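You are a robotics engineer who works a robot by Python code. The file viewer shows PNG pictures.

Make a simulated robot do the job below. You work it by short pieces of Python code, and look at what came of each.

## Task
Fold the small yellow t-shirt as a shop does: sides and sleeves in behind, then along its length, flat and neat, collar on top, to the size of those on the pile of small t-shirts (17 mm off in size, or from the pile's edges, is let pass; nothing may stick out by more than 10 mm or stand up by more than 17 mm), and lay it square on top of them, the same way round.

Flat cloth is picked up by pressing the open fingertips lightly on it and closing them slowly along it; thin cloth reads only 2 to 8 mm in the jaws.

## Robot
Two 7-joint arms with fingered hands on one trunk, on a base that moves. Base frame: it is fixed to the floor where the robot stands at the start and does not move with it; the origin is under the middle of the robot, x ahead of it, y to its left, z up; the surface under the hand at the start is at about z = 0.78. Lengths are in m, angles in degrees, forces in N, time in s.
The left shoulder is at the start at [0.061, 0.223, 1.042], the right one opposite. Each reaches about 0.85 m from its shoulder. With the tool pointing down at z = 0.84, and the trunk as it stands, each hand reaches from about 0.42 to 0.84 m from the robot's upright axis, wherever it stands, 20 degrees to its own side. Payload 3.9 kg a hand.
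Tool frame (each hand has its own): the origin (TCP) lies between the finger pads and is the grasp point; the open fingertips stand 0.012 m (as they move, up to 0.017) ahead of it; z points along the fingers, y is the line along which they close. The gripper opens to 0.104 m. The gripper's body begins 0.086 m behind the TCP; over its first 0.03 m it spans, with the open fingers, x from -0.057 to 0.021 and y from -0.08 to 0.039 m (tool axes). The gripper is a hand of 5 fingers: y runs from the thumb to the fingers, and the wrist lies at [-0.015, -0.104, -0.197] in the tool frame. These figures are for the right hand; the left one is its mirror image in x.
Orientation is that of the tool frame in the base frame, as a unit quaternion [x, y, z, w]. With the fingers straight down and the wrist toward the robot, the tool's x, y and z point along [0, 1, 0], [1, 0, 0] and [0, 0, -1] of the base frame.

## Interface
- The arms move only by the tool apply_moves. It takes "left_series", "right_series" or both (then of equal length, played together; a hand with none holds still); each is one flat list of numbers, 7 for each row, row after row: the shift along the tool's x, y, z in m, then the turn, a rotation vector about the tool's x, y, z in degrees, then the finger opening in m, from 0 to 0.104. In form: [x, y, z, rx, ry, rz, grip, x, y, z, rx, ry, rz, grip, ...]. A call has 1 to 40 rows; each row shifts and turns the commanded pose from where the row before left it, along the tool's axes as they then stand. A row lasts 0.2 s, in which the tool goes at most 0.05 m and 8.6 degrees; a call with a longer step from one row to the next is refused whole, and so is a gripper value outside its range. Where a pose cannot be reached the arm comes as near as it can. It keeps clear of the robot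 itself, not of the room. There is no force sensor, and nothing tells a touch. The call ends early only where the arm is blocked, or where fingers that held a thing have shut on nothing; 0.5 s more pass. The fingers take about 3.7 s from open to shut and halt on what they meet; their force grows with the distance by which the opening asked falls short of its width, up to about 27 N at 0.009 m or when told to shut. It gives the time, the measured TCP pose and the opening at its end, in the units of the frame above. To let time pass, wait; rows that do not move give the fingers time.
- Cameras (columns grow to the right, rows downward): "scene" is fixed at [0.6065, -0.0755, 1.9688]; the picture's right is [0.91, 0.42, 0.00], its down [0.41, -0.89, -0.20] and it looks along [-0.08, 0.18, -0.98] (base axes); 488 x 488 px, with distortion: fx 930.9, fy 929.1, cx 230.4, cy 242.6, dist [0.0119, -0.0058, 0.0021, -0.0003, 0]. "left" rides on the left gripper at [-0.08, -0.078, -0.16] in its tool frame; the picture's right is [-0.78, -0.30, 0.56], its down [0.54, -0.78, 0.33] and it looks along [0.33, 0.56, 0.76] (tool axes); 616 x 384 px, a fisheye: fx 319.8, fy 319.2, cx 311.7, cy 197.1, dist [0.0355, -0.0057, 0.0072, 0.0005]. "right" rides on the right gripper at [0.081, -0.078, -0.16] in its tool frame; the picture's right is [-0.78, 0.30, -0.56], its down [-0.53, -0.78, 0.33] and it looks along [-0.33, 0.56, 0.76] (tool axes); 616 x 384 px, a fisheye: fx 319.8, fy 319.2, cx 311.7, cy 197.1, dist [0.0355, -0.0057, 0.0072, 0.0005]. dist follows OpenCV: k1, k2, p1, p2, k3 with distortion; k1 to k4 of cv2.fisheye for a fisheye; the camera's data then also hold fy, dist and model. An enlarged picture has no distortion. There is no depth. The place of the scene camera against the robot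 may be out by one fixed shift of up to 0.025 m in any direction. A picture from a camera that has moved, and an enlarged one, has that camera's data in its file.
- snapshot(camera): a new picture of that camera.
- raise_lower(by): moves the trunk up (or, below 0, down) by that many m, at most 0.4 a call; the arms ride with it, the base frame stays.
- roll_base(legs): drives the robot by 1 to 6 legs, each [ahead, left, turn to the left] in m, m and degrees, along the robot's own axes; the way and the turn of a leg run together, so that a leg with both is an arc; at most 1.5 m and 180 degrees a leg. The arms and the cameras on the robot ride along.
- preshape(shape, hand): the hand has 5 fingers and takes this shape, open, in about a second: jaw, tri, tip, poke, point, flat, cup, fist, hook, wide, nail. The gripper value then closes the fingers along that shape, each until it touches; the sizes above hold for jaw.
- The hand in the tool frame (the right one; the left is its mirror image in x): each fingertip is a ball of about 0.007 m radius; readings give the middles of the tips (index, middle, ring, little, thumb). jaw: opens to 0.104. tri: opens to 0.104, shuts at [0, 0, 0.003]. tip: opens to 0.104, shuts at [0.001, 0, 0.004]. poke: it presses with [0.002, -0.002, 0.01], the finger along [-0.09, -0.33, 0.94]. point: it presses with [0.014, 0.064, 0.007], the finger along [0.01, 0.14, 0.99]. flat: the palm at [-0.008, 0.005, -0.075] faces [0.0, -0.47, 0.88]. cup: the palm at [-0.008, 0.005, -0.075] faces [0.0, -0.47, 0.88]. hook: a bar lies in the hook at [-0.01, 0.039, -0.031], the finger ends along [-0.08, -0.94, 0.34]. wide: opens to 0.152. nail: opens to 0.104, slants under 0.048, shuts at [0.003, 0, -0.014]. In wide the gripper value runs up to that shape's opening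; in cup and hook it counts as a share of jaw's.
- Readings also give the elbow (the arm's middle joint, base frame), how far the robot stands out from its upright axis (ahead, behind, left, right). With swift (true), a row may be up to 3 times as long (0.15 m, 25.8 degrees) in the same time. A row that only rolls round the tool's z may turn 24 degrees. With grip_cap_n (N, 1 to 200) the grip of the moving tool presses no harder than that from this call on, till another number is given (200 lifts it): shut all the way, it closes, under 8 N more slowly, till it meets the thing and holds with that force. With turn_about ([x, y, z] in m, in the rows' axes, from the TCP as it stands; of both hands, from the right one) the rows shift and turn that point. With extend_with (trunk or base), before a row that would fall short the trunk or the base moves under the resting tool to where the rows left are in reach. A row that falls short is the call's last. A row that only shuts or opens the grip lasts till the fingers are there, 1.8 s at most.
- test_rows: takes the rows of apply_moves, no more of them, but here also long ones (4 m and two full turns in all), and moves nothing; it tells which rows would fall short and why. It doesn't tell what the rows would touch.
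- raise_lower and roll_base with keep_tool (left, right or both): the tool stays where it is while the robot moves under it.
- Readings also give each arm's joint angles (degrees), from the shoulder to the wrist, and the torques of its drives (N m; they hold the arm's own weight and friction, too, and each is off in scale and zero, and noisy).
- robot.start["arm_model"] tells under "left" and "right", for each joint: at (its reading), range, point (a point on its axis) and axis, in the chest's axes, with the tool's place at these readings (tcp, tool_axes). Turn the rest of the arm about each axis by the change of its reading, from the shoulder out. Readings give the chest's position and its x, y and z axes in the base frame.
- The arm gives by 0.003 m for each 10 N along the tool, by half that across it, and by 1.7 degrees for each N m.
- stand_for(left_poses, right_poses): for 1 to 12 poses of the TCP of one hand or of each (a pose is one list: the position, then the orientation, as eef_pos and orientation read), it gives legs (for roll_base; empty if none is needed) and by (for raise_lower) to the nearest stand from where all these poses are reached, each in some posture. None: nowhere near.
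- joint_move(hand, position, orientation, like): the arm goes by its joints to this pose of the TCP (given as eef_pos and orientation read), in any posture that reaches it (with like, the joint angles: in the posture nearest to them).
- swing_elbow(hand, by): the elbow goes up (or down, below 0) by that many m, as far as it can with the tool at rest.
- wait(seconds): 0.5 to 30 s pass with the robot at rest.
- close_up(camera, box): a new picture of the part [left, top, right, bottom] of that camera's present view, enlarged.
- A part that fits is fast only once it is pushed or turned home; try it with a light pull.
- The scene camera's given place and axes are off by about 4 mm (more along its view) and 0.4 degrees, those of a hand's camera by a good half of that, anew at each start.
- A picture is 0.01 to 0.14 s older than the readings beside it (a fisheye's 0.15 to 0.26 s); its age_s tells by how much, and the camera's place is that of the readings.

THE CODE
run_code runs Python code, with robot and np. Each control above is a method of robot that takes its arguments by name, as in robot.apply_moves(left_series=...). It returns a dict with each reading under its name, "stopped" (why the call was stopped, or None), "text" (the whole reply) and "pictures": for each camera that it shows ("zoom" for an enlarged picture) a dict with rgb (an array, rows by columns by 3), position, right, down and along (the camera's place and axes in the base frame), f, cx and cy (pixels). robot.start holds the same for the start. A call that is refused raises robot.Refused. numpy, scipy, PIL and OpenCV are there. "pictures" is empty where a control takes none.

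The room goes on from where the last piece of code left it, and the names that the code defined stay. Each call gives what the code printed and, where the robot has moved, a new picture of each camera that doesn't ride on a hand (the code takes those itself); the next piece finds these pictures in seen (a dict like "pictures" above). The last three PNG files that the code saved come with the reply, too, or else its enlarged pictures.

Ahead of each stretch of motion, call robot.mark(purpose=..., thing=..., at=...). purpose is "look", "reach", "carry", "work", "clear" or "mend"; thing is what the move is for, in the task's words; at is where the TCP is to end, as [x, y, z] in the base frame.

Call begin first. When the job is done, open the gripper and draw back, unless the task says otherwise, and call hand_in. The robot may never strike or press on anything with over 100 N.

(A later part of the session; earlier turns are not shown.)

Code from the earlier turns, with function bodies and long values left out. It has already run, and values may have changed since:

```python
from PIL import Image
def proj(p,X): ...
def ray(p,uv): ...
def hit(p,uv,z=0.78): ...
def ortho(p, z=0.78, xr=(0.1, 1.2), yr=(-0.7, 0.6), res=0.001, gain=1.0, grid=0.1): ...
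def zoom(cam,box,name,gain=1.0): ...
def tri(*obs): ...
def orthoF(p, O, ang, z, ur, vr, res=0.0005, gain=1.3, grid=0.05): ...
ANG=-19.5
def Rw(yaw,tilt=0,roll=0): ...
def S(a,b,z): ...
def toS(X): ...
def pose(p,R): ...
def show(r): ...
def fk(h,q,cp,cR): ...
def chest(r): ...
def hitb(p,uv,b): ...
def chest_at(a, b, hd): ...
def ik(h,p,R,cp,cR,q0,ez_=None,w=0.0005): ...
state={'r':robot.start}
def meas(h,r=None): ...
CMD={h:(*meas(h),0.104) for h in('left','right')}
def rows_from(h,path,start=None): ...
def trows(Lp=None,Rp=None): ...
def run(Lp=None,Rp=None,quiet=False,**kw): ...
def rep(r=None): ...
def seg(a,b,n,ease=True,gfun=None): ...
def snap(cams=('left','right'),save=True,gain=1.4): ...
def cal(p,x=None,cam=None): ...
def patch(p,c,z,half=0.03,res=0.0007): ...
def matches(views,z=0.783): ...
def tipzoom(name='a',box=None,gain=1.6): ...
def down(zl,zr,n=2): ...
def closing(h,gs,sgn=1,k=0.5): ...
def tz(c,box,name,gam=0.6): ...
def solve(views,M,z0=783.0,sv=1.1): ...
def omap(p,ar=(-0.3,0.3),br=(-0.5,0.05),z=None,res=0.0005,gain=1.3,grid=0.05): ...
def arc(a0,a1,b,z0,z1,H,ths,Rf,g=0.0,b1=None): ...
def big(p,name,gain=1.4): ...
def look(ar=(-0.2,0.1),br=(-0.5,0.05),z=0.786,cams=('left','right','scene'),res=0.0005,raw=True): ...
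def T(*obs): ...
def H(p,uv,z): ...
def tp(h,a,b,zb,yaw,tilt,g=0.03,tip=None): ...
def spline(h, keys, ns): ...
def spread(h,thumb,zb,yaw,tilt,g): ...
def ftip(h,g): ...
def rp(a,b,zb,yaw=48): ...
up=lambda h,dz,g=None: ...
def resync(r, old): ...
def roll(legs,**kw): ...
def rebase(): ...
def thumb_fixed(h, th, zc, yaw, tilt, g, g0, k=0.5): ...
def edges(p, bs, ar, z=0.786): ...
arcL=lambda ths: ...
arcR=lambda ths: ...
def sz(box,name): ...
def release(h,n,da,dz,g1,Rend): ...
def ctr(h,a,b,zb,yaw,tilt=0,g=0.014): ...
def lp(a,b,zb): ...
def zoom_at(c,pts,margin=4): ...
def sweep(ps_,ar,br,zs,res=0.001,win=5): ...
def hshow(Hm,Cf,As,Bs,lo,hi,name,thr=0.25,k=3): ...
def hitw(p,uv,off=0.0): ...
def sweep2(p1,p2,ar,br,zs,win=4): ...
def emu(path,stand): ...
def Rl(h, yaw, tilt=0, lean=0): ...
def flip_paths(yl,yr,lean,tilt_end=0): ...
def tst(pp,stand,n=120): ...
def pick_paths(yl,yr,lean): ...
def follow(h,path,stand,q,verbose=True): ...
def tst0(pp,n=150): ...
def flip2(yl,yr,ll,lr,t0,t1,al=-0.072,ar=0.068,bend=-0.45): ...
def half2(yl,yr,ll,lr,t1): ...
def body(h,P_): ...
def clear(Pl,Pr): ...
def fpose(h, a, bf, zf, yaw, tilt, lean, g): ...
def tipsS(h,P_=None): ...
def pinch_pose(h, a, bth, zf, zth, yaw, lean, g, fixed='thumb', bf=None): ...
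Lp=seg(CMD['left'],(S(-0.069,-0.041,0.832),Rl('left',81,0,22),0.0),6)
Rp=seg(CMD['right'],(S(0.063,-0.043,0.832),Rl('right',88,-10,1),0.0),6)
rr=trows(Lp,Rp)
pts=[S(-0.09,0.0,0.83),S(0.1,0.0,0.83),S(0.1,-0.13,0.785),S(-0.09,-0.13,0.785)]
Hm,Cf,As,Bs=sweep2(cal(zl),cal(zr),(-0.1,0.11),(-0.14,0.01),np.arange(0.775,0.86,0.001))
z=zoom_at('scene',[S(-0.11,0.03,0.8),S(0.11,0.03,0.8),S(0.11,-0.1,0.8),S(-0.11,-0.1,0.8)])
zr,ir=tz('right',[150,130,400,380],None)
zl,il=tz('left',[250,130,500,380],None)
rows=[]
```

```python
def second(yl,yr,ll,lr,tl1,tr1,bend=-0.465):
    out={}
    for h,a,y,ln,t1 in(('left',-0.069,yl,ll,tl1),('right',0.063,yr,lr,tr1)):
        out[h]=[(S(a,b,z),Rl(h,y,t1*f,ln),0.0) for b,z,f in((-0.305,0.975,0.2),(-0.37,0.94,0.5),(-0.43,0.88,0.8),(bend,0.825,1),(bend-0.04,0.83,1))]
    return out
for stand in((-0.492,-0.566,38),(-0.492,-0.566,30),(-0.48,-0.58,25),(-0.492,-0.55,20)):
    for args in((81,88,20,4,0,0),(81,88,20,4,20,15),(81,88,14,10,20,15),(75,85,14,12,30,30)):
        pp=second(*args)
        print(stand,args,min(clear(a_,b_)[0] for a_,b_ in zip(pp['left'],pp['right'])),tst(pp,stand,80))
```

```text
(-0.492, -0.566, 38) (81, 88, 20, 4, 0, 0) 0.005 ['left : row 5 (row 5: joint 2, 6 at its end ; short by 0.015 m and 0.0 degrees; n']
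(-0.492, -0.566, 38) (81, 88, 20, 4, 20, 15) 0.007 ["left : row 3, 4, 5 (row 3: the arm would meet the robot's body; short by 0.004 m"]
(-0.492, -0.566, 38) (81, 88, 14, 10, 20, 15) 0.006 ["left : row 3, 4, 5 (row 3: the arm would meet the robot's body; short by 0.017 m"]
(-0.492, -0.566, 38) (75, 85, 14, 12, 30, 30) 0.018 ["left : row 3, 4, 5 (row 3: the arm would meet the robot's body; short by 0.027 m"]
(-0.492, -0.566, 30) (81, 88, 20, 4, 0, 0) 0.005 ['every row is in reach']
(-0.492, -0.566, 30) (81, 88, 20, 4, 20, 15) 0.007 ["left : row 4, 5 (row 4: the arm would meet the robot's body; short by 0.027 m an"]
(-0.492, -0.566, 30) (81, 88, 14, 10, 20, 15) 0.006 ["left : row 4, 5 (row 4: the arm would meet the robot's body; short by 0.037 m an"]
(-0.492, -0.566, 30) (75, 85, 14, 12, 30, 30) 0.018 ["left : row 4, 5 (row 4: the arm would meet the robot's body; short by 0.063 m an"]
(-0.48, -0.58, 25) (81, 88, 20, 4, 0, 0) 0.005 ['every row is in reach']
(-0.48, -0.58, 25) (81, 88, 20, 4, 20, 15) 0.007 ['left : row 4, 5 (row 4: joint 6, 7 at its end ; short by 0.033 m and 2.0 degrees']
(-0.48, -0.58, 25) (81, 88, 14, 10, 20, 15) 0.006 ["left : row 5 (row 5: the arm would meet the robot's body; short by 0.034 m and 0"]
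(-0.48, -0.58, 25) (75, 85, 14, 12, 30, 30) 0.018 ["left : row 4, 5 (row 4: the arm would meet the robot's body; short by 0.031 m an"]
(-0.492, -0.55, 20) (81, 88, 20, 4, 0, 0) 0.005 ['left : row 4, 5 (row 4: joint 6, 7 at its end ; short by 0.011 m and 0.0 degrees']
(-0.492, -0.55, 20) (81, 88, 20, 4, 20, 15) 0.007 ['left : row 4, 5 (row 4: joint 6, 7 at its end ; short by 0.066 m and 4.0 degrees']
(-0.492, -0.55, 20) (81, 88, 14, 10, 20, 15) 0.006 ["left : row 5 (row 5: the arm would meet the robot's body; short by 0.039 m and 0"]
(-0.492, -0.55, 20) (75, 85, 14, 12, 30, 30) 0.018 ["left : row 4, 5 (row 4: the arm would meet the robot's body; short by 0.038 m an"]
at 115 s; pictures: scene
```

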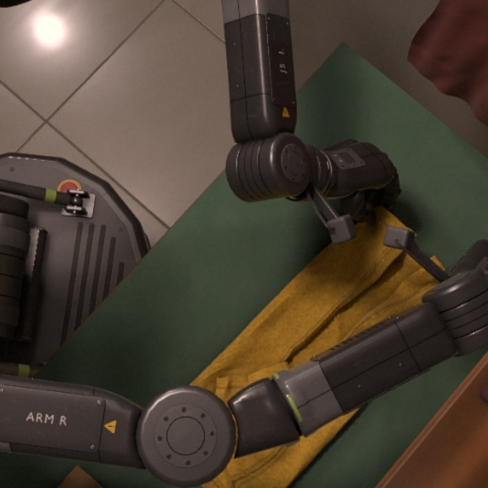

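```python
def picks(yl,yr,ll,lr):
    out={}
    for h,a,y,ln in(('left',-0.072,yl,ll),('right',0.074,yr,lr)):
        out[h]=[(S(a,-0.285,z),Rl(h,y,-12,ln),0.0) for z in (0.86,0.80,0.93,1.06)]
    return out
for stand in((-0.50,-0.60,30),(-0.51,-0.62,30),(-0.52,-0.64,34),(-0.52,-0.62,25)):
    print(stand,'pick',tst(picks(85,88,14,10),stand,80),tst(picks(80,88,25,0),stand,80))
    for args in((81,88,20,6,10,5),(70,88,20,4,15,15),(60,88,15,4,20,20),(70,88,20,4,25,25)):
        pp=second(*args)
        print('   ',args,min(clear(a_,b_)[0] for a_,b_ in zip(pp['left'],pp['right'])),tst(pp,stand,80))
```

```text
(-0.5, -0.6, 30) pick ['right : row 4 (row 4: the arm is stretched; short by 0.087 m and 0.0 degrees; no'] ['right : row 4 (row 4: the arm is stretched; short by 0.018 m and 0.0 degrees; no']
    (81, 88, 20, 6, 10, 5) 0.011 ['every row is in reach']
    (70, 88, 20, 4, 15, 15) 0.023 ['every row is in reach']
    (60, 88, 15, 4, 20, 20) 0.026 ['every row is in reach']
    (70, 88, 20, 4, 25, 25) 0.025 ["left : row 5 (row 5: the arm would meet the robot's body; short by 0.015 m and 0"]
(-0.51, -0.62, 30) pick ['right : row 1, 2, 3, 4 (row 1: the arm is stretched; short by 0.008 m and 2.0 de'] ['right : row 4 (row 4: the arm is stretched; short by 0.087 m and 0.0 degrees; no']
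    (81, 88, 20, 6, 10, 5) 0.011 ['every row is in reach']
    (70, 88, 20, 4, 15, 15) 0.023 ['every row is in reach']
    (60, 88, 15, 4, 20, 20) 0.026 ['every row is in reach']
    (70, 88, 20, 4, 25, 25) 0.025 ['every row is in reach']
(-0.52, -0.64, 34) pick ['right : row 1, 2, 3, 4 (row 1: the arm is stretched; short by 0.01 m and 3.0 deg'] ['right : row 4 (row 4: the arm is stretched; short by 0.109 m and 0.0 degrees; no']
    (81, 88, 20, 6, 10, 5) 0.011 ['every row is in reach']
    (70, 88, 20, 4, 15, 15) 0.023 ['every row is in reach']
    (60, 88, 15, 4, 20, 20) 0.026 ['every row is in reach']
    (70, 88, 20, 4, 25, 25) 0.025 ['every row is in reach']
(-0.52, -0.62, 25) pick ['right : row 1, 2, 3, 4 (row 1: the arm is stretched; short by 0.046 m and 8.0 de'] ['right : row 1, 2, 3, 4 (row 1: the arm is stretched; short by 0.025 m and 4.0 de']
    (81, 88, 20, 6, 10, 5) 0.011 ['every row is in reach']
    (70, 88, 20, 4, 15, 15) 0.023 ['every row is in reach']
    (60, 88, 15, 4, 20, 20) 0.026 ['every row is in reach']
    (70, 88, 20, 4, 25, 25) 0.025 ['every row is in reach']
at 115 s; pictures: scene
```

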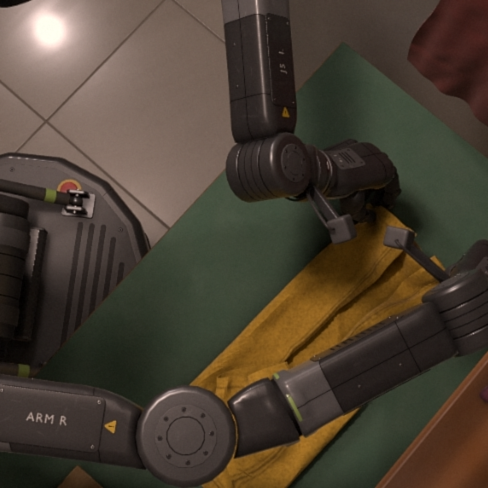

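```python
stand=(-0.50,-0.585,31)
print(tst(picks(85,88,14,10),stand,80),tst(picks(80,88,20,4),stand,80))
for args in((72,88,20,4,15,15),(65,88,17,4,20,20)):
    pp=second(*args); print('   ',args,min(clear(a_,b_)[0] for a_,b_ in zip(pp['left'],pp['right'])),tst(pp,stand,80))
# first half
def first(h,a,yaw,lean,tilts):
    keys=[(S(a,b,z),Rl(h,yaw,t,lean),0.0) for (b,z),t in zip(((-0.075,0.89),(-0.125,0.945),(-0.175,0.972)),tilts)]
    return spline(h,keys,[4,4,4])
Lp=first('left',-0.069,79,21,(-2,-2,0)); Rp=first('right',0.063,88,3,(-10,-8,-5))
print([clear(a_,b_)[0] for a_,b_ in zip(Lp,Rp)])
_=trows(Lp,Rp)
```

```text
['right : row 4 (row 4: the arm is stretched; short by 0.039 m and 0.0 degrees; no'] ['right : row 4 (row 4: the arm is stretched; short by 0.004 m and 0.0 degrees; no']
    (72, 88, 20, 4, 15, 15) 0.02 ['every row is in reach']
    (65, 88, 17, 4, 20, 20) 0.024 ['every row is in reach']
[np.float64(0.012), np.float64(0.013), np.float64(0.013), np.float64(0.014), np.float64(0.013), np.float64(0.012), np.float64(0.012), np.float64(0.011), np.float64(0.011), np.float64(0.011), np.float64(0.011), np.float64(0.011)]
every row is in reach
left fingertips at the last pose, as now bent (base frame): [[0.634, 0.121, 0.971], [0.621, 0.128, 0.965], [0.604, 0.133, 0.962], [0.59, 0.143, 0.969], [0.622, 0.109, 0.974]]
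right fingertips at the last pose, as now bent (base frame): [[0.746, 0.084, 0.969], [0.762, 0.074, 0.969], [0.776, 0.066, 0.971], [0.792, 0.063, 0.982], [0.747, 0.068, 0.973]]
at 115 s; pictures: scene
```

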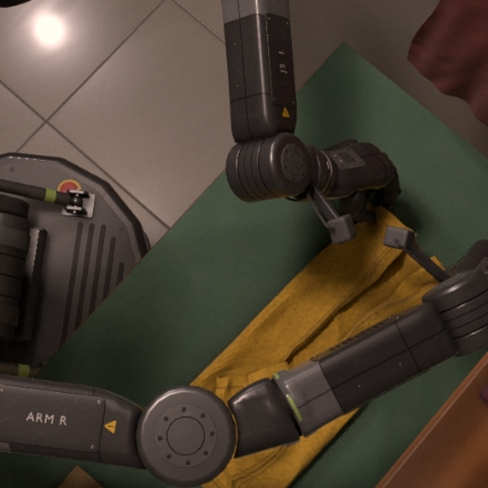

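```python
r=run(Lp,Rp)
P=snap(('left','right'),save=False); big(P['left'],'left',1.5); big(P['right'],'right',1.5)
z=zoom_at('scene',[S(-0.13,-0.05,0.8),S(0.11,-0.05,0.8),S(0.11,-0.45,0.8),S(-0.13,-0.45,0.8)]); Image.fromarray(np.clip(z['rgb']*1.7,0,255).astype(np.uint8)).save('b.png')
```

```text
t 118.7 stopped None base [0.1373, 0.003, 18.3] chest [0.1606, 0.0067, 1.0474]
left S [-0.07  -0.177  0.973] err mm [-0.9 -2.2  0.6] rot [-0.3  0.1  0.1] gap 0.0098 elbow [-0.356 -0.022  1.157]
   tips(tool mm) [[-4.4, 12.0, 4.0], [11.1, 12.1, 3.9], [28.3, 7.7, 0.5], [41.8, 9.7, -11.8], [-2.4, -4.6, 0.2]]
   q [121.2, 8.6, -90.2, 104.0, 70.8, -102.2, 139.4] tq [20.62, 2.55, 7.53, -2.12, -0.91, -0.45, 0.0]
right S [ 0.064 -0.176  0.973] err mm [ 1.1 -0.9  1.2] rot [-0.  -0.1  0.2] gap 0.0045 elbow [ 0.015 -0.55   1.101]
   tips(tool mm) [[6.9, 10.9, 3.9], [-11.4, 8.5, 3.3], [-27.0, 4.8, 0.2], [-42.0, 6.5, -12.4], [1.1, -4.2, 1.6]]
   q [112.2, 34.5, -83.8, 75.9, 102.8, -73.2, -6.2] tq [15.47, -1.88, 8.18, 0.13, 0.24, 0.61, 0.0]
at 119 s; pictures: scene, left.png, right.png, b.png
```

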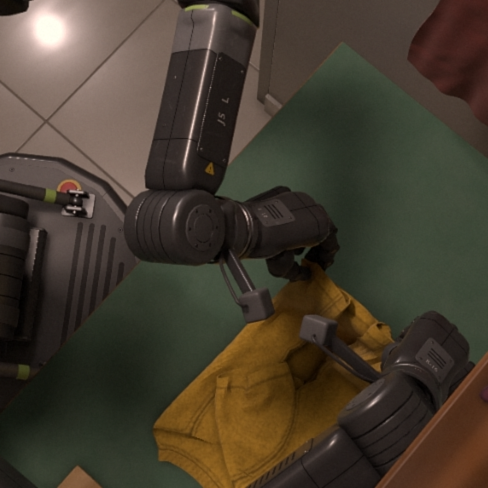

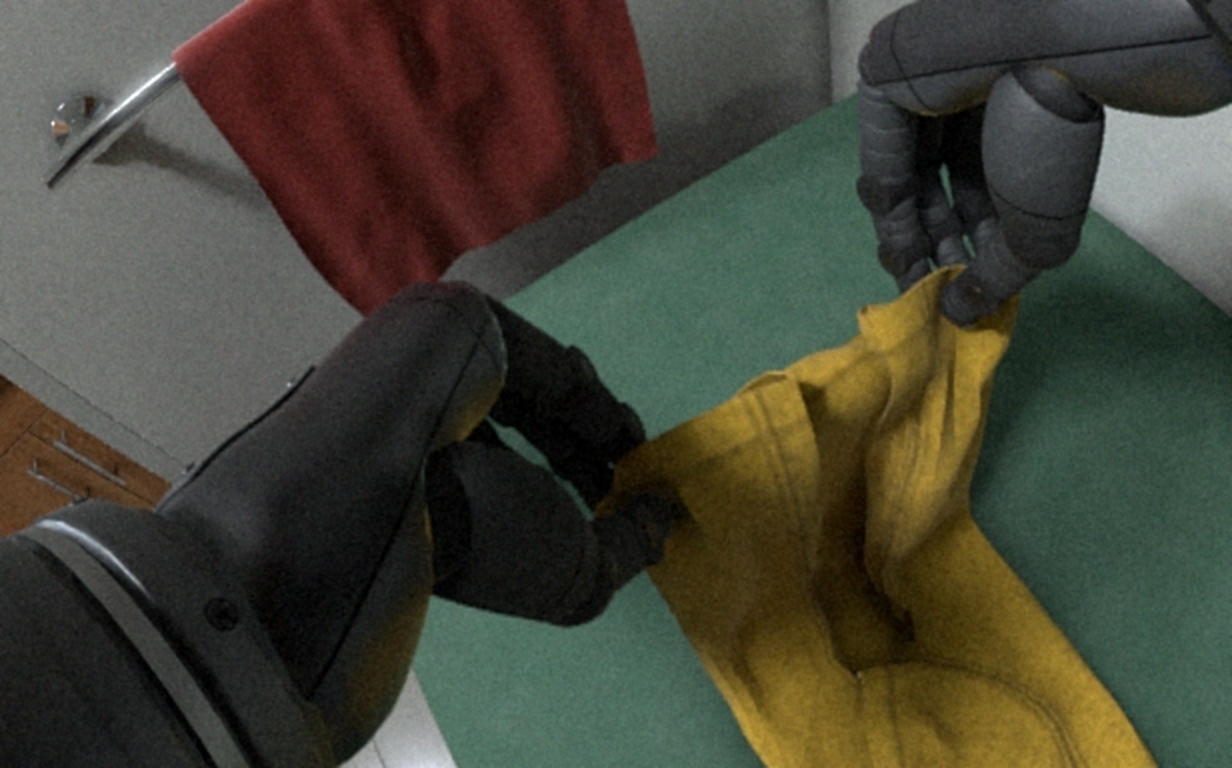

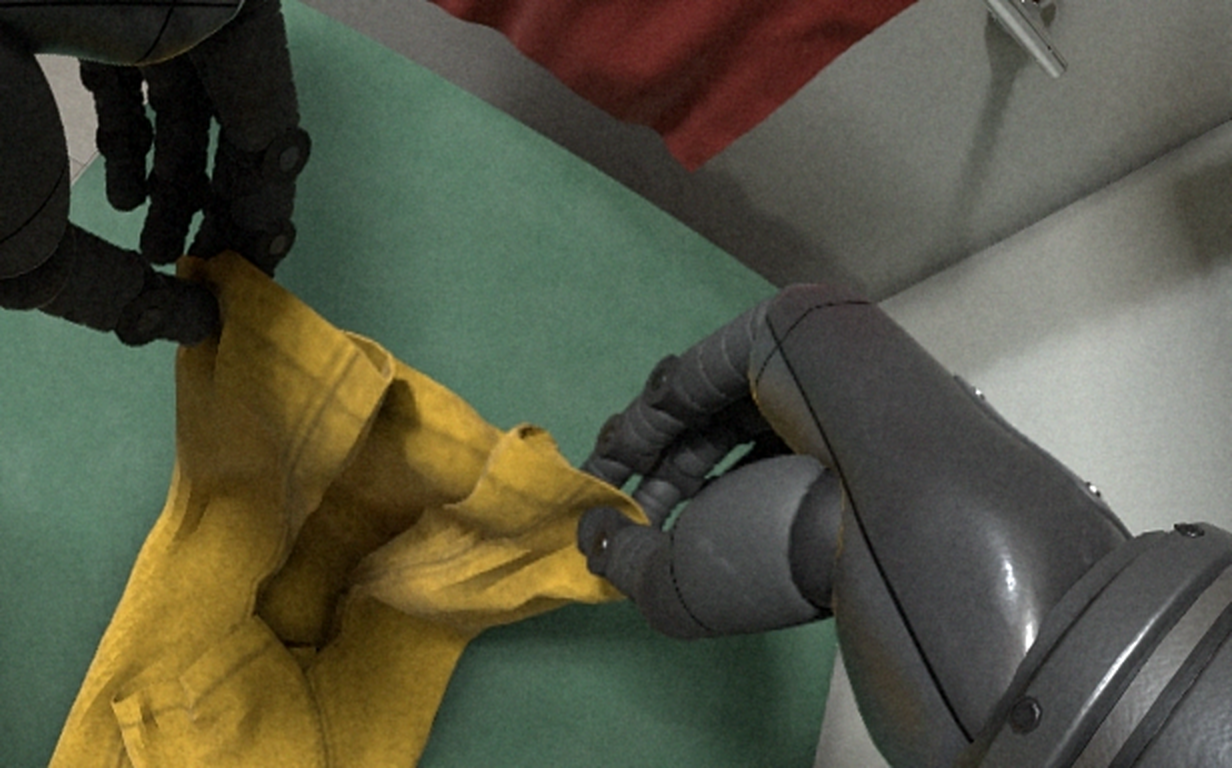

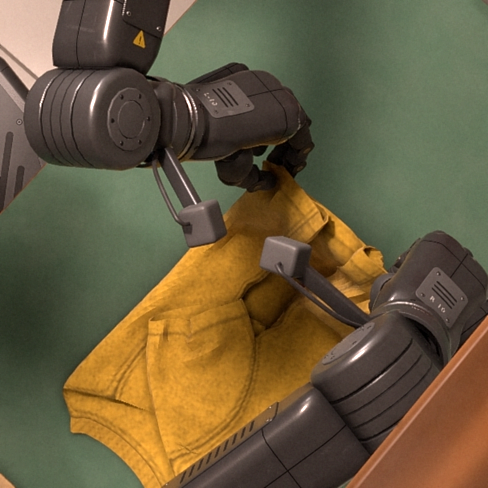

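```python
for stand in((-0.495,-0.585,38),(-0.50,-0.585,35)):
    print(stand,tst(picks(85,88,14,10),stand,80),tst(picks(80,88,20,4),stand,80))
    for args in((72,88,20,4,15,15),(72,88,20,4,8,8),(65,88,17,4,15,15),(60,88,15,4,15,15),(60,88,15,4,8,8),(72,88,20,4,0,0)):
        pp=second(*args); print('   ',args,min(clear(a_,b_)[0] for a_,b_ in zip(pp['left'],pp['right'])),tst(pp,stand,100))
z=zoom_at('scene',[S(-0.09,-0.14,0.97),S(0.08,-0.14,0.97),S(0.08,-0.2,0.97),S(-0.09,-0.2,0.97)]); Image.fromarray(np.clip(z['rgb']*1.9,0,255).astype(np.uint8)).save('b.png')
zr,ir=tz('right',[150,140,330,320],None); zl,il=tz('left',[340,110,520,290],None)
Image.fromarray(np.hstack([il,ir])).save('a.png')
```

```text
(-0.495, -0.585, 38) ['every row is in reach'] ['every row is in reach']
    (72, 88, 20, 4, 15, 15) 0.02 ['left : row 5 (row 5: joint 2, 6 at its end ; short by 0.022 m and 0.0 degrees; no clear posture reac']
    (72, 88, 20, 4, 8, 8) 0.019 ['every row is in reach']
    (65, 88, 17, 4, 15, 15) 0.023 ['left : row 5 (row 5: joint 2, 6 at its end ; short by 0.006 m and 0.0 degrees; the last pose is in r']
    (60, 88, 15, 4, 15, 15) 0.025 ['every row is in reach']
    (60, 88, 15, 4, 8, 8) 0.023 ['every row is in reach']
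    (72, 88, 20, 4, 0, 0) 0.018 ['every row is in reach']
(-0.5, -0.585, 35) ['every row is in reach'] ['every row is in reach']
    (72, 88, 20, 4, 15, 15) 0.02 ['left : row 5 (row 5: joint 2, 6 at its end ; short by 0.009 m and 0.0 degrees; the last pose is in r']
    (72, 88, 20, 4, 8, 8) 0.019 ['every row is in reach']
    (65, 88, 17, 4, 15, 15) 0.023 ['every row is in reach']
    (60, 88, 15, 4, 15, 15) 0.025 ['every row is in reach']
    (60, 88, 15, 4, 8, 8) 0.023 ['every row is in reach']
    (72, 88, 20, 4, 0, 0) 0.018 ['every row is in reach']
at 119 s; pictures: scene, b.png, a.png
```

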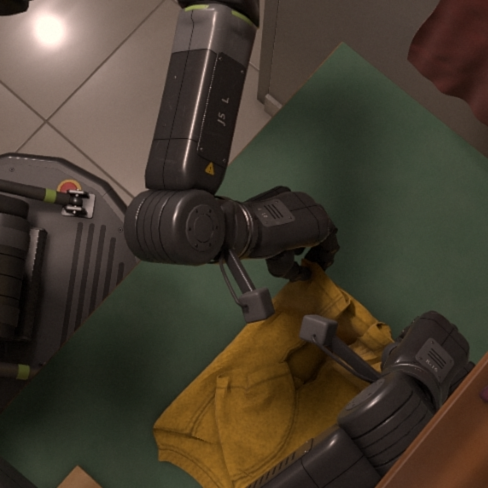

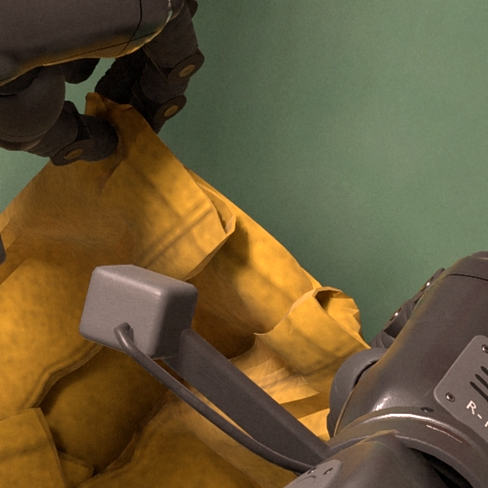

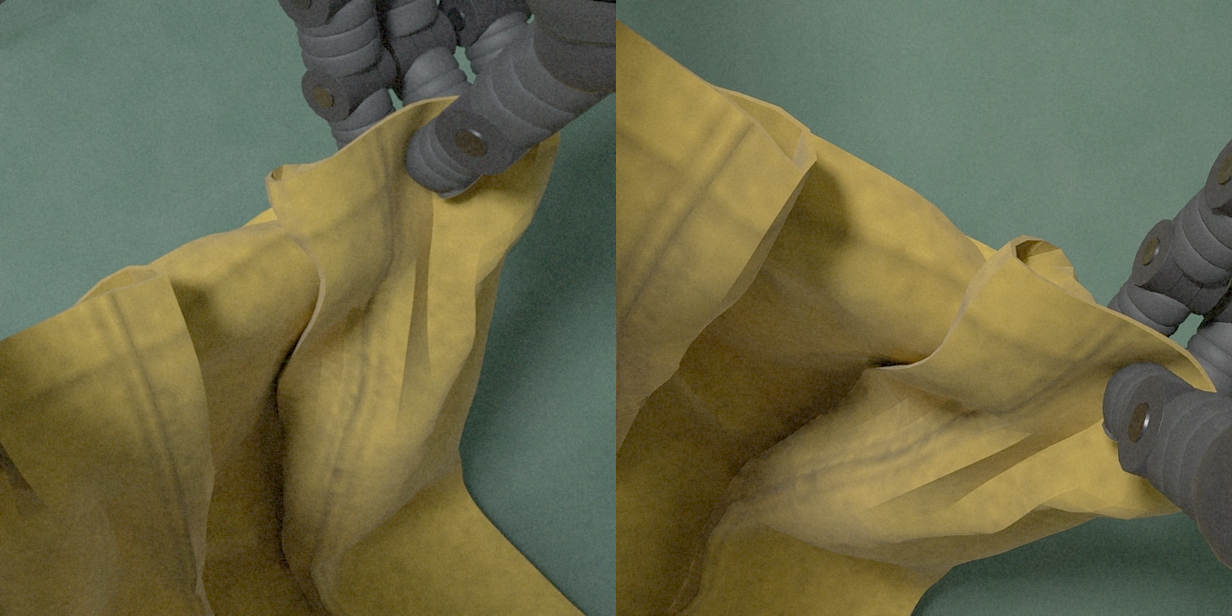

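```python
zs_=zoom_at('scene',[S(-0.09,-0.13,0.95),S(0.1,-0.13,0.95),S(0.1,-0.22,0.95),S(-0.09,-0.22,0.95)])
zr,ir=tz('right',[100,110,330,340],None); zl,il=tz('left',[290,100,520,330],None)
rows=[]
for zz in (0.90,0.92,0.94,0.96,0.98):
    rows.append(np.vstack([omap(q_,(-0.05,0.10),(-0.21,-0.13),z=zz,res=0.00033,grid=0.02,gain=1.8) for q_ in (zs_,zl,zr)]))
Image.fromarray(np.hstack(rows)).save('a.png')
```

```text
at 119 s; pictures: a.png
```

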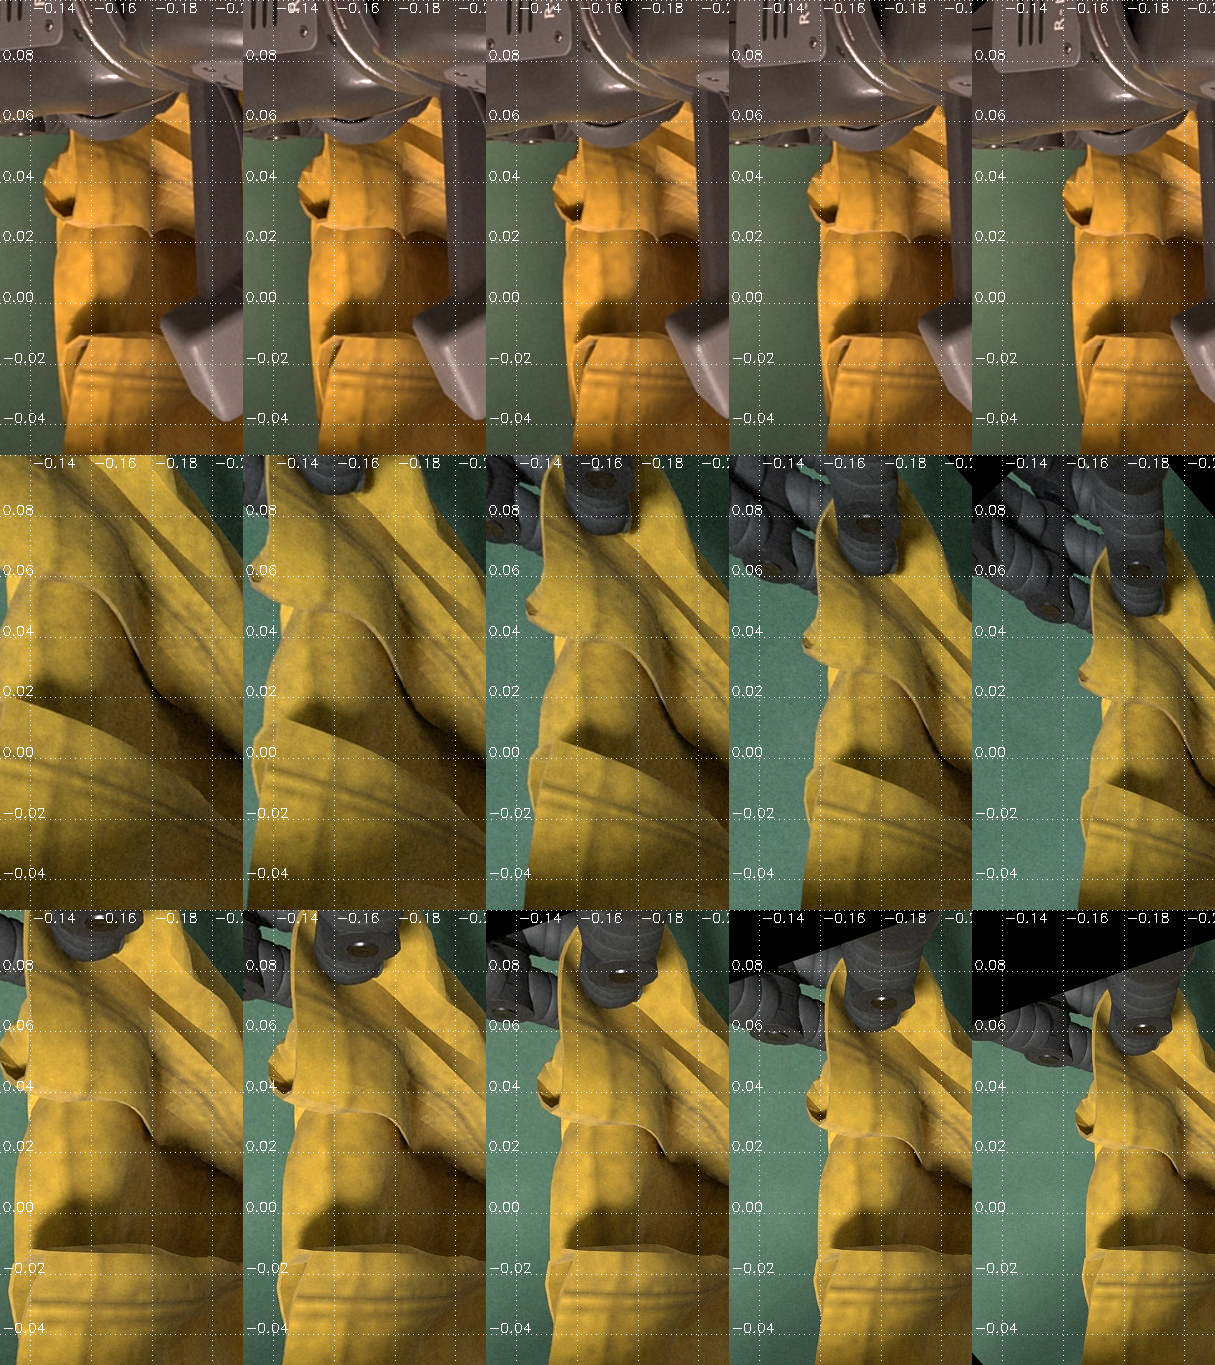

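```python
def standS():
    x,y,h=state['r']['robot x, y, heading']; s=toS(np.array([x,y,0.])); return np.array([s[0],s[1],h-ANG])
def leg_to(a,b,hd):
    s=standS(); d=np.array([a-s[0],b-s[1]]); th=np.radians(hd-s[2]); h0=np.radians(s[2])
    return d,h0,th
def legs_to(a,b,hd):
    d,h0,th=leg_to(a,b,hd); hm=h0+th/2; k=1 if abs(th)<1e-6 else (th/2)/np.sin(th/2)
    return [[float(k*(d[0]*np.cos(hm)+d[1]*np.sin(hm))),float(k*(-d[0]*np.sin(hm)+d[1]*np.cos(hm))),float(np.degrees(th))]]
print(standS()); lg=legs_to(-0.497,-0.58,36.5); print(lg)
r=roll(lg); print(standS()); print(r['text'][:300])
P=snap(('left','right'),save=False); big(P['left'],'left',1.5); big(P['right'],'right',1.5)
```

```text
[-0.491 -0.443 37.8  ]
[[-0.08742959395299806, -0.10562869683292446, -1.2999999999999972]]
t 120.6 stopped None base [0.0851, -0.1285, 17.0] chest [0.1084, -0.1227, 1.0474]
left S [-0.07  -0.327  0.974] err mm [-1.9 -0.9  1.5] rot [-0.4 -0.1  0.3] gap 0.0098 elbow [-0.352 -0.163  1.157]
   tips(tool mm) [[-4.4, 12.0, 4.0], [11.1, 12.1, 3.9], [28.3, 7.7, 0.5], [41.8, 9.7, -11.8], [-2.4, -4.6, 0.2]]
   q [121.2, 8.6, -90.2, 104.3, 70.6, -102.2, 139.8] tq [19.84, 3.07, 7.09, -3.12, -1.06, -0.29, -0.03]
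right S [ 0.064 -0.329  0.974] err mm [0.4 0.4 2. ] rot [-0.1 -0.1  0.3] gap 0.0045 elbow [ 0.007 -0.7    1.101]
   tips(tool mm) [[6.9, 10.9, 3.9], [-11.4, 8.5, 3.3], [-27.0, 4.8, 0.2], [-42.0, 6.5, -12.4], [1.1, -4.2, 1.6]]
   q [112.2, 34.6, -83.8, 76.0, 102.8, -73.2, -6.2] tq [15.15, -3.24, 8.06, 0.23, 0.15, 0.7, 0.03]
[-0.496 -0.584 36.5  ]
t: 120.6
left_eef_pos: [0.5728, -0.0281, 0.9735]
left_orientation: [0.271, 0.945, -0.046, 0.177]
left_finger_gap: 0.0098
left_shape: jaw
left_fingertips: [[-0.0044, 0.012, 0.004], [0.0111, 0.0121, 0.0039], [0.0283, 0.0077, 0.0005], [0.0418, 0.0097, -0.0118], [-0.0024, -0.0046, 0.0002]]
left_joint an
at 121 s; pictures: scene, left.png, right.png
```

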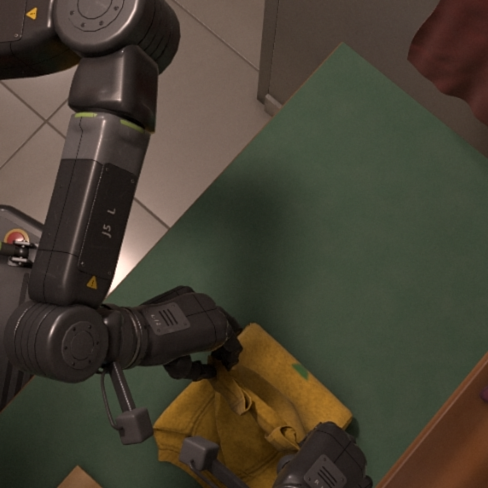

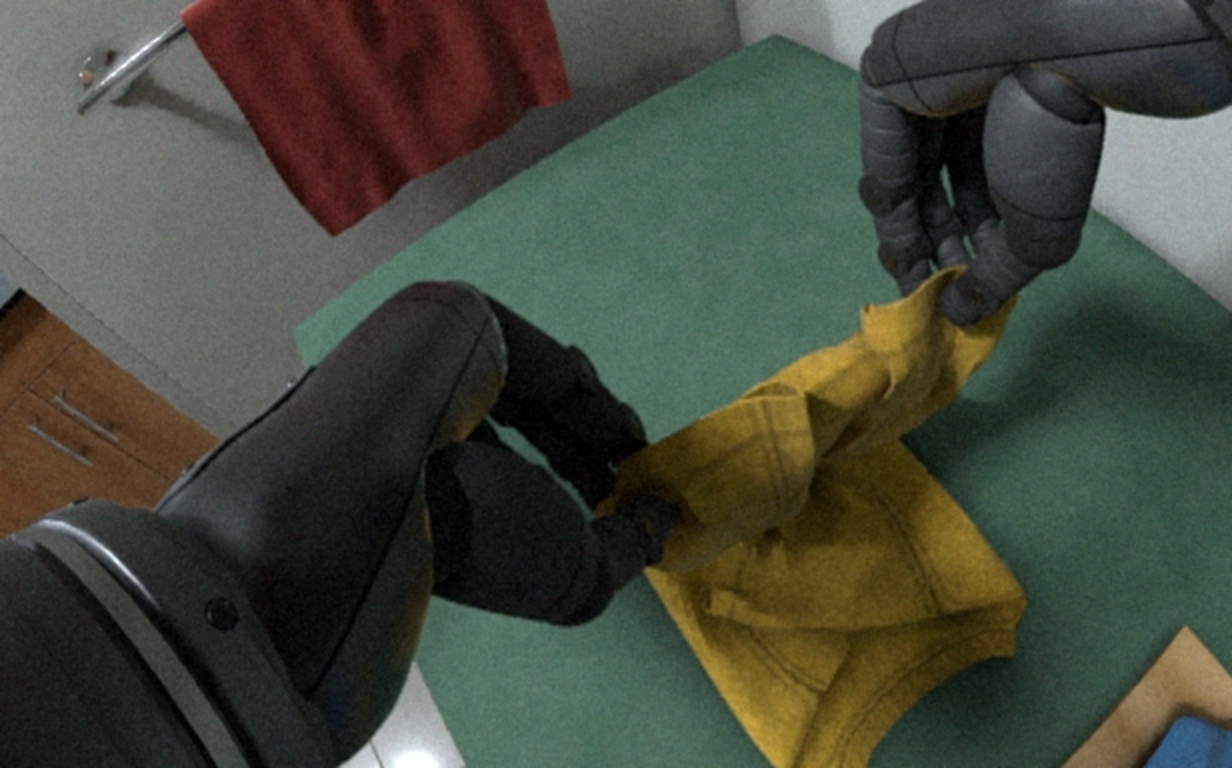

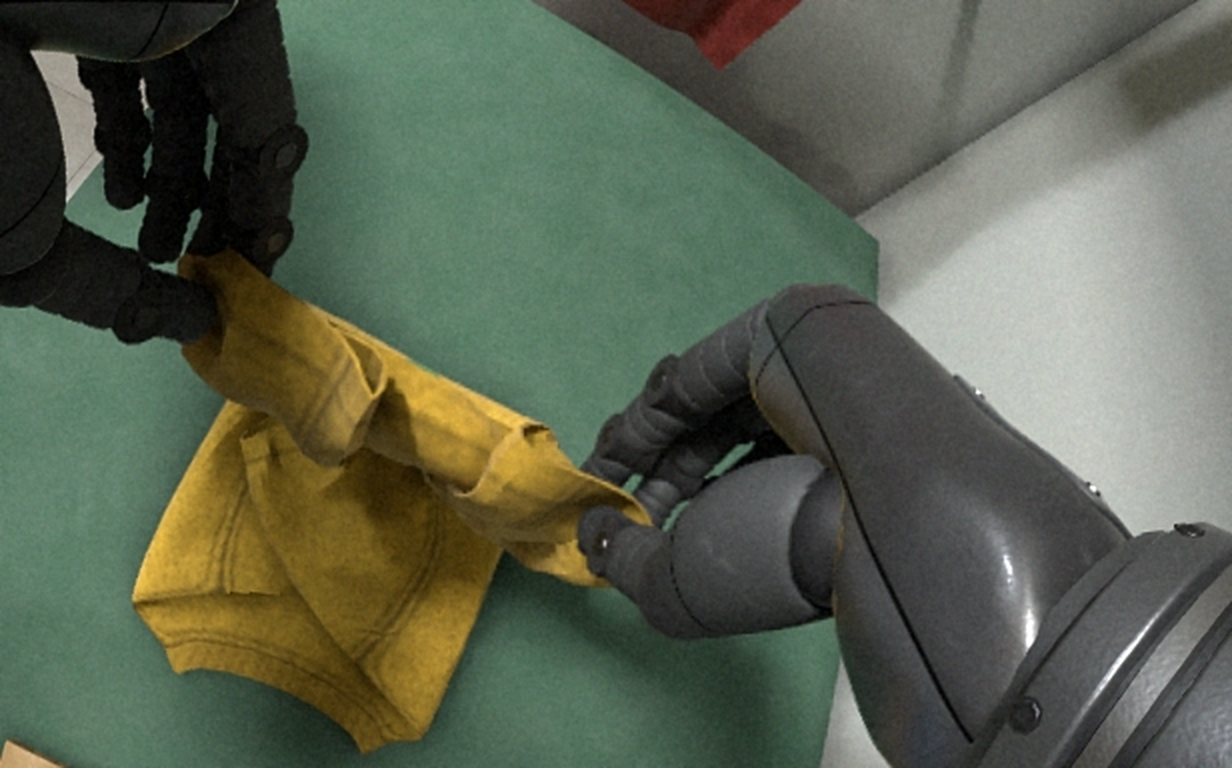

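```python
z=zoom_at('scene',[S(-0.11,-0.2,0.8),S(0.11,-0.2,0.8),S(0.11,-0.4,0.8),S(-0.11,-0.46,0.8)]); Image.fromarray(np.clip(z['rgb']*1.7,0,255).astype(np.uint8)).save('a.png')
Image.fromarray(np.hstack([omap(q_,(-0.12,0.12),(-0.5,-0.2),z=zz,res=0.0005,grid=0.02,gain=1.7) for q_,zz in ((z,0.795),(P['right'],0.787))])).save('b.png')
```

```text
at 121 s; pictures: a.png, b.png
```

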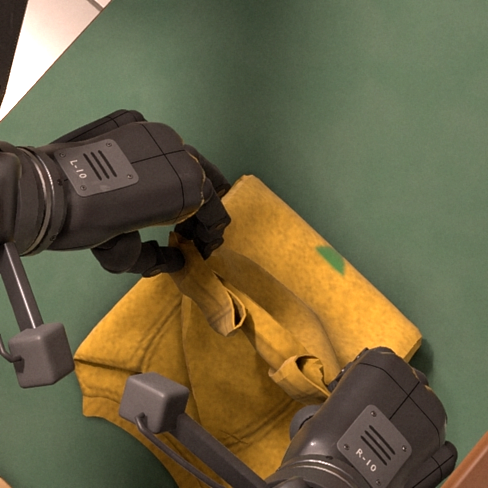

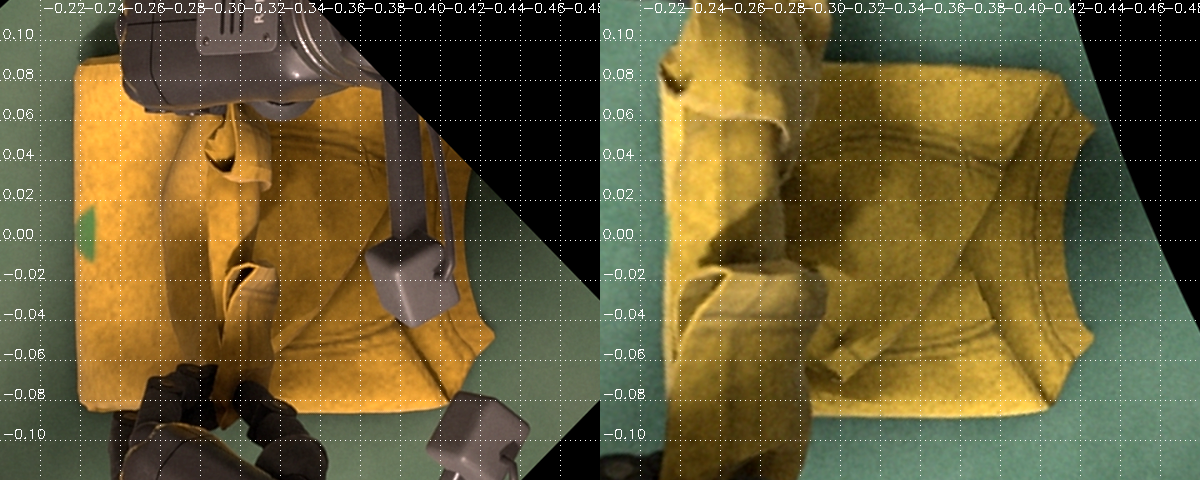

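```python
def sec(h,a,yaws,leans,tilts):
    keys=[(S(a,b,z),Rl(h,y,t,ln),0.0) for (b,z),y,ln,t in zip(((-0.375,0.94),(-0.42,0.888),(-0.445,0.845)),yaws,leans,tilts)]
    return spline(h,keys,[4,4,4])
Lp=sec('left',-0.069,(75,72,70),(20,19,18),(4,8,11)); Rp=sec('right',0.065,(88,88,88),(3,4,4),(1,7,11))
print([clear(a_,b_)[0] for a_,b_ in zip(Lp,Rp)])
rr=trows(Lp,Rp)
if 'every row is in reach' in rr['text']:
    r=run(Lp,Rp)
    P=snap(('left','right'),save=False); big(P['left'],'left',1.5); big(P['right'],'right',1.5)
    z=zoom_at('scene',[S(-0.11,-0.2,0.8),S(0.11,-0.2,0.8),S(0.11,-0.4,0.8),S(-0.11,-0.46,0.8)])
    Image.fromarray(np.hstack([omap(q_,(-0.12,0.12),(-0.5,-0.2),z=zz,res=0.0005,grid=0.02,gain=1.7) for q_,zz in ((z,0.795),(P['right'],0.795))])).save('b.png')
```

```text
[np.float64(0.012), np.float64(0.014), np.float64(0.015), np.float64(0.017), np.float64(0.018), np.float64(0.02), np.float64(0.022), np.float64(0.023), np.float64(0.024), np.float64(0.025), np.float64(0.026), np.float64(0.027)]
every row is in reach
left fingertips at the last pose, as now bent (base frame): [[0.546, -0.132, 0.845], [0.535, -0.122, 0.84], [0.519, -0.115, 0.837], [0.506, -0.103, 0.845], [0.533, -0.142, 0.845]]
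right fingertips at the last pose, as now bent (base frame): [[0.659, -0.168, 0.845], [0.675, -0.178, 0.844], [0.688, -0.187, 0.845], [0.703, -0.193, 0.857], [0.659, -0.185, 0.845]]
t 124.2 stopped None base [0.0851, -0.1286, 17.0] chest [0.1084, -0.1233, 1.0473]
left S [-0.071 -0.444  0.845] err mm [-1.8  0.7  0.4] rot [-0.1 -0.2  0.3] gap 0.0098 elbow [-0.271 -0.259  1.059]
   tips(tool mm) [[-4.4, 12.0, 4.0], [11.1, 12.1, 3.9], [28.3, 7.7, 0.5], [41.8, 9.7, -11.8], [-2.4, -4.6, 0.2]]
   q [104.2, -13.5, -98.7, 101.9, 51.2, -112.2, 148.2] tq [19.58, 1.55, 7.68, -0.65, -0.81, -0.66, 0.03]
right S [ 0.065 -0.443  0.846] err mm [-0.3  2.5  1. ] rot [-0.   0.1  0.4] gap 0.0045 elbow [-0.02  -0.867  1.016]
   tips(tool mm) [[6.9, 10.9, 3.9], [-11.4, 8.5, 3.3], [-27.0, 4.8, 0.2], [-42.0, 6.5, -12.4], [1.1, -4.2, 1.6]]
   q [90.1, 65.1, -80.5, 102.6, 104.6, -46.0, -20.4] tq [11.15, -0.24, 8.6, 1.09, 0.32, 0.81, 0.11]
at 124 s; pictures: scene, left.png, right.png, b.png
```

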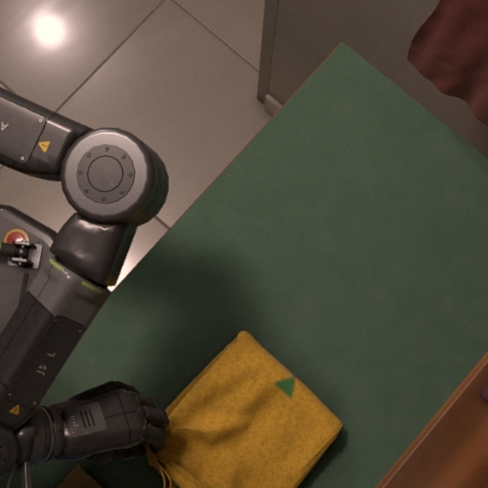

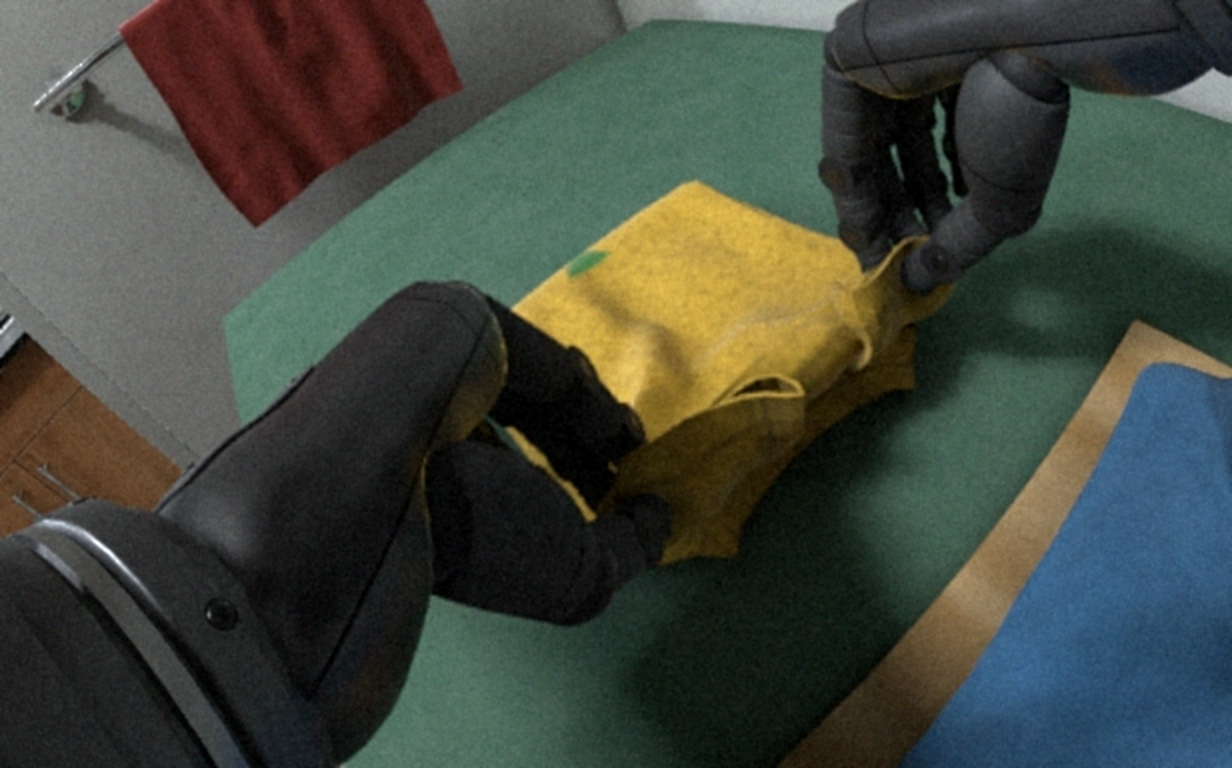

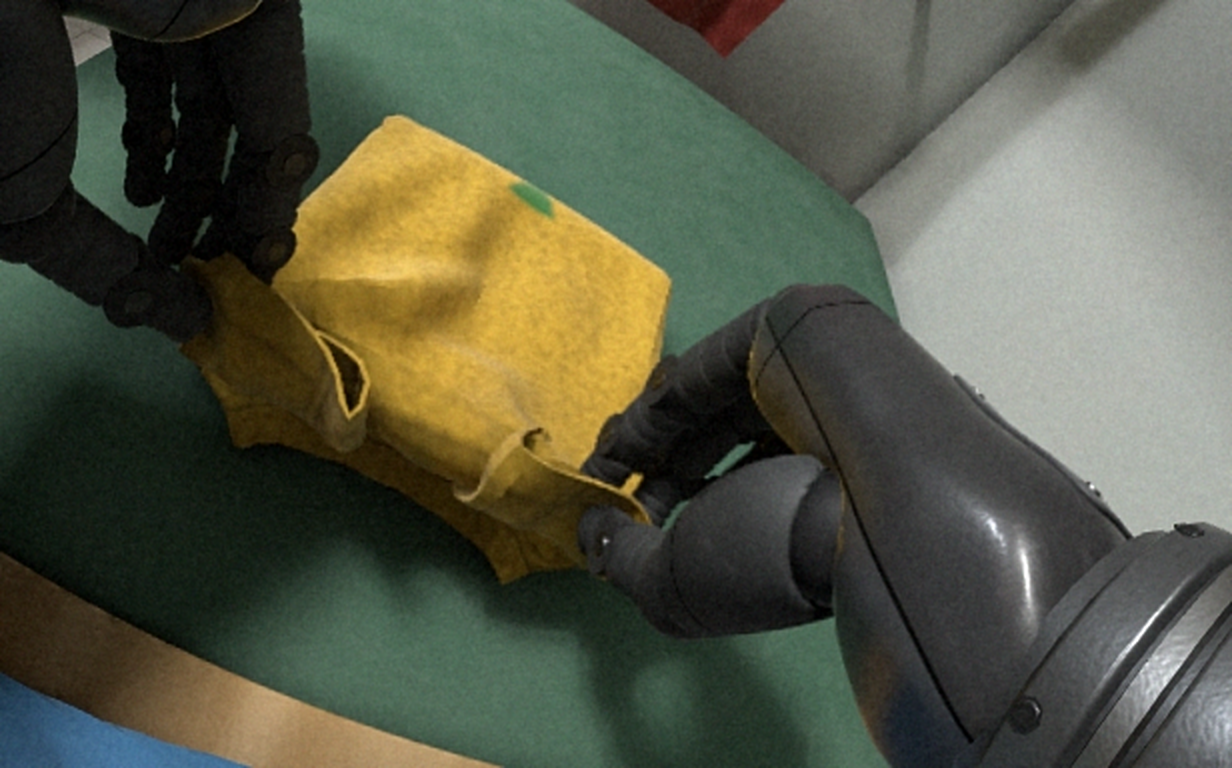

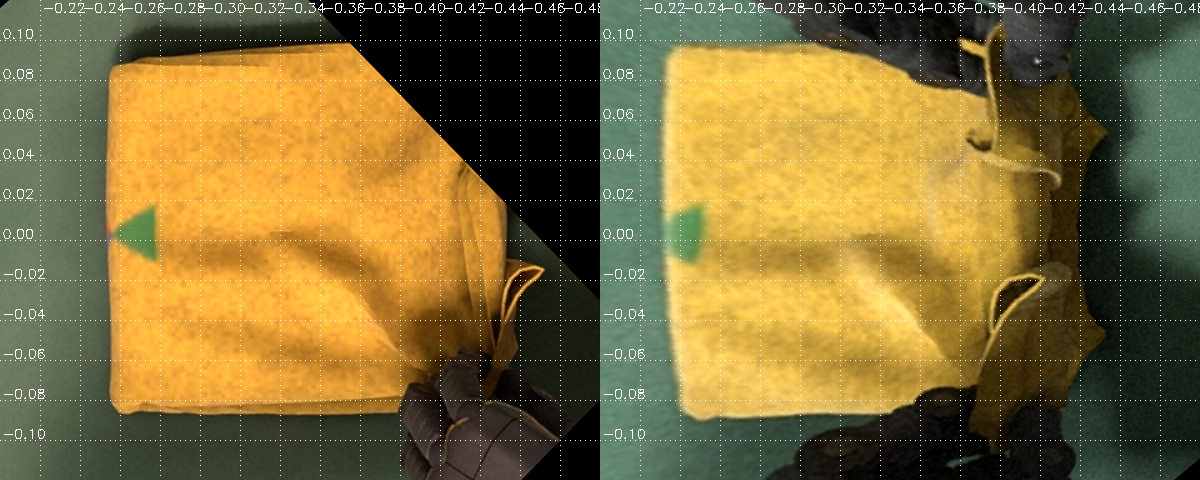

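```python
zr,ir=tz('right',[90,110,340,310],None,gam=0.55); zl,il=tz('left',[270,100,490,300],None,gam=0.55)
Image.fromarray(il).save('left.png'); Image.fromarray(ir).save('right.png')
p_,im=sz([135,400,235,488],'a')
```

```text
at 124 s; pictures: left.png, right.png, a.png
```

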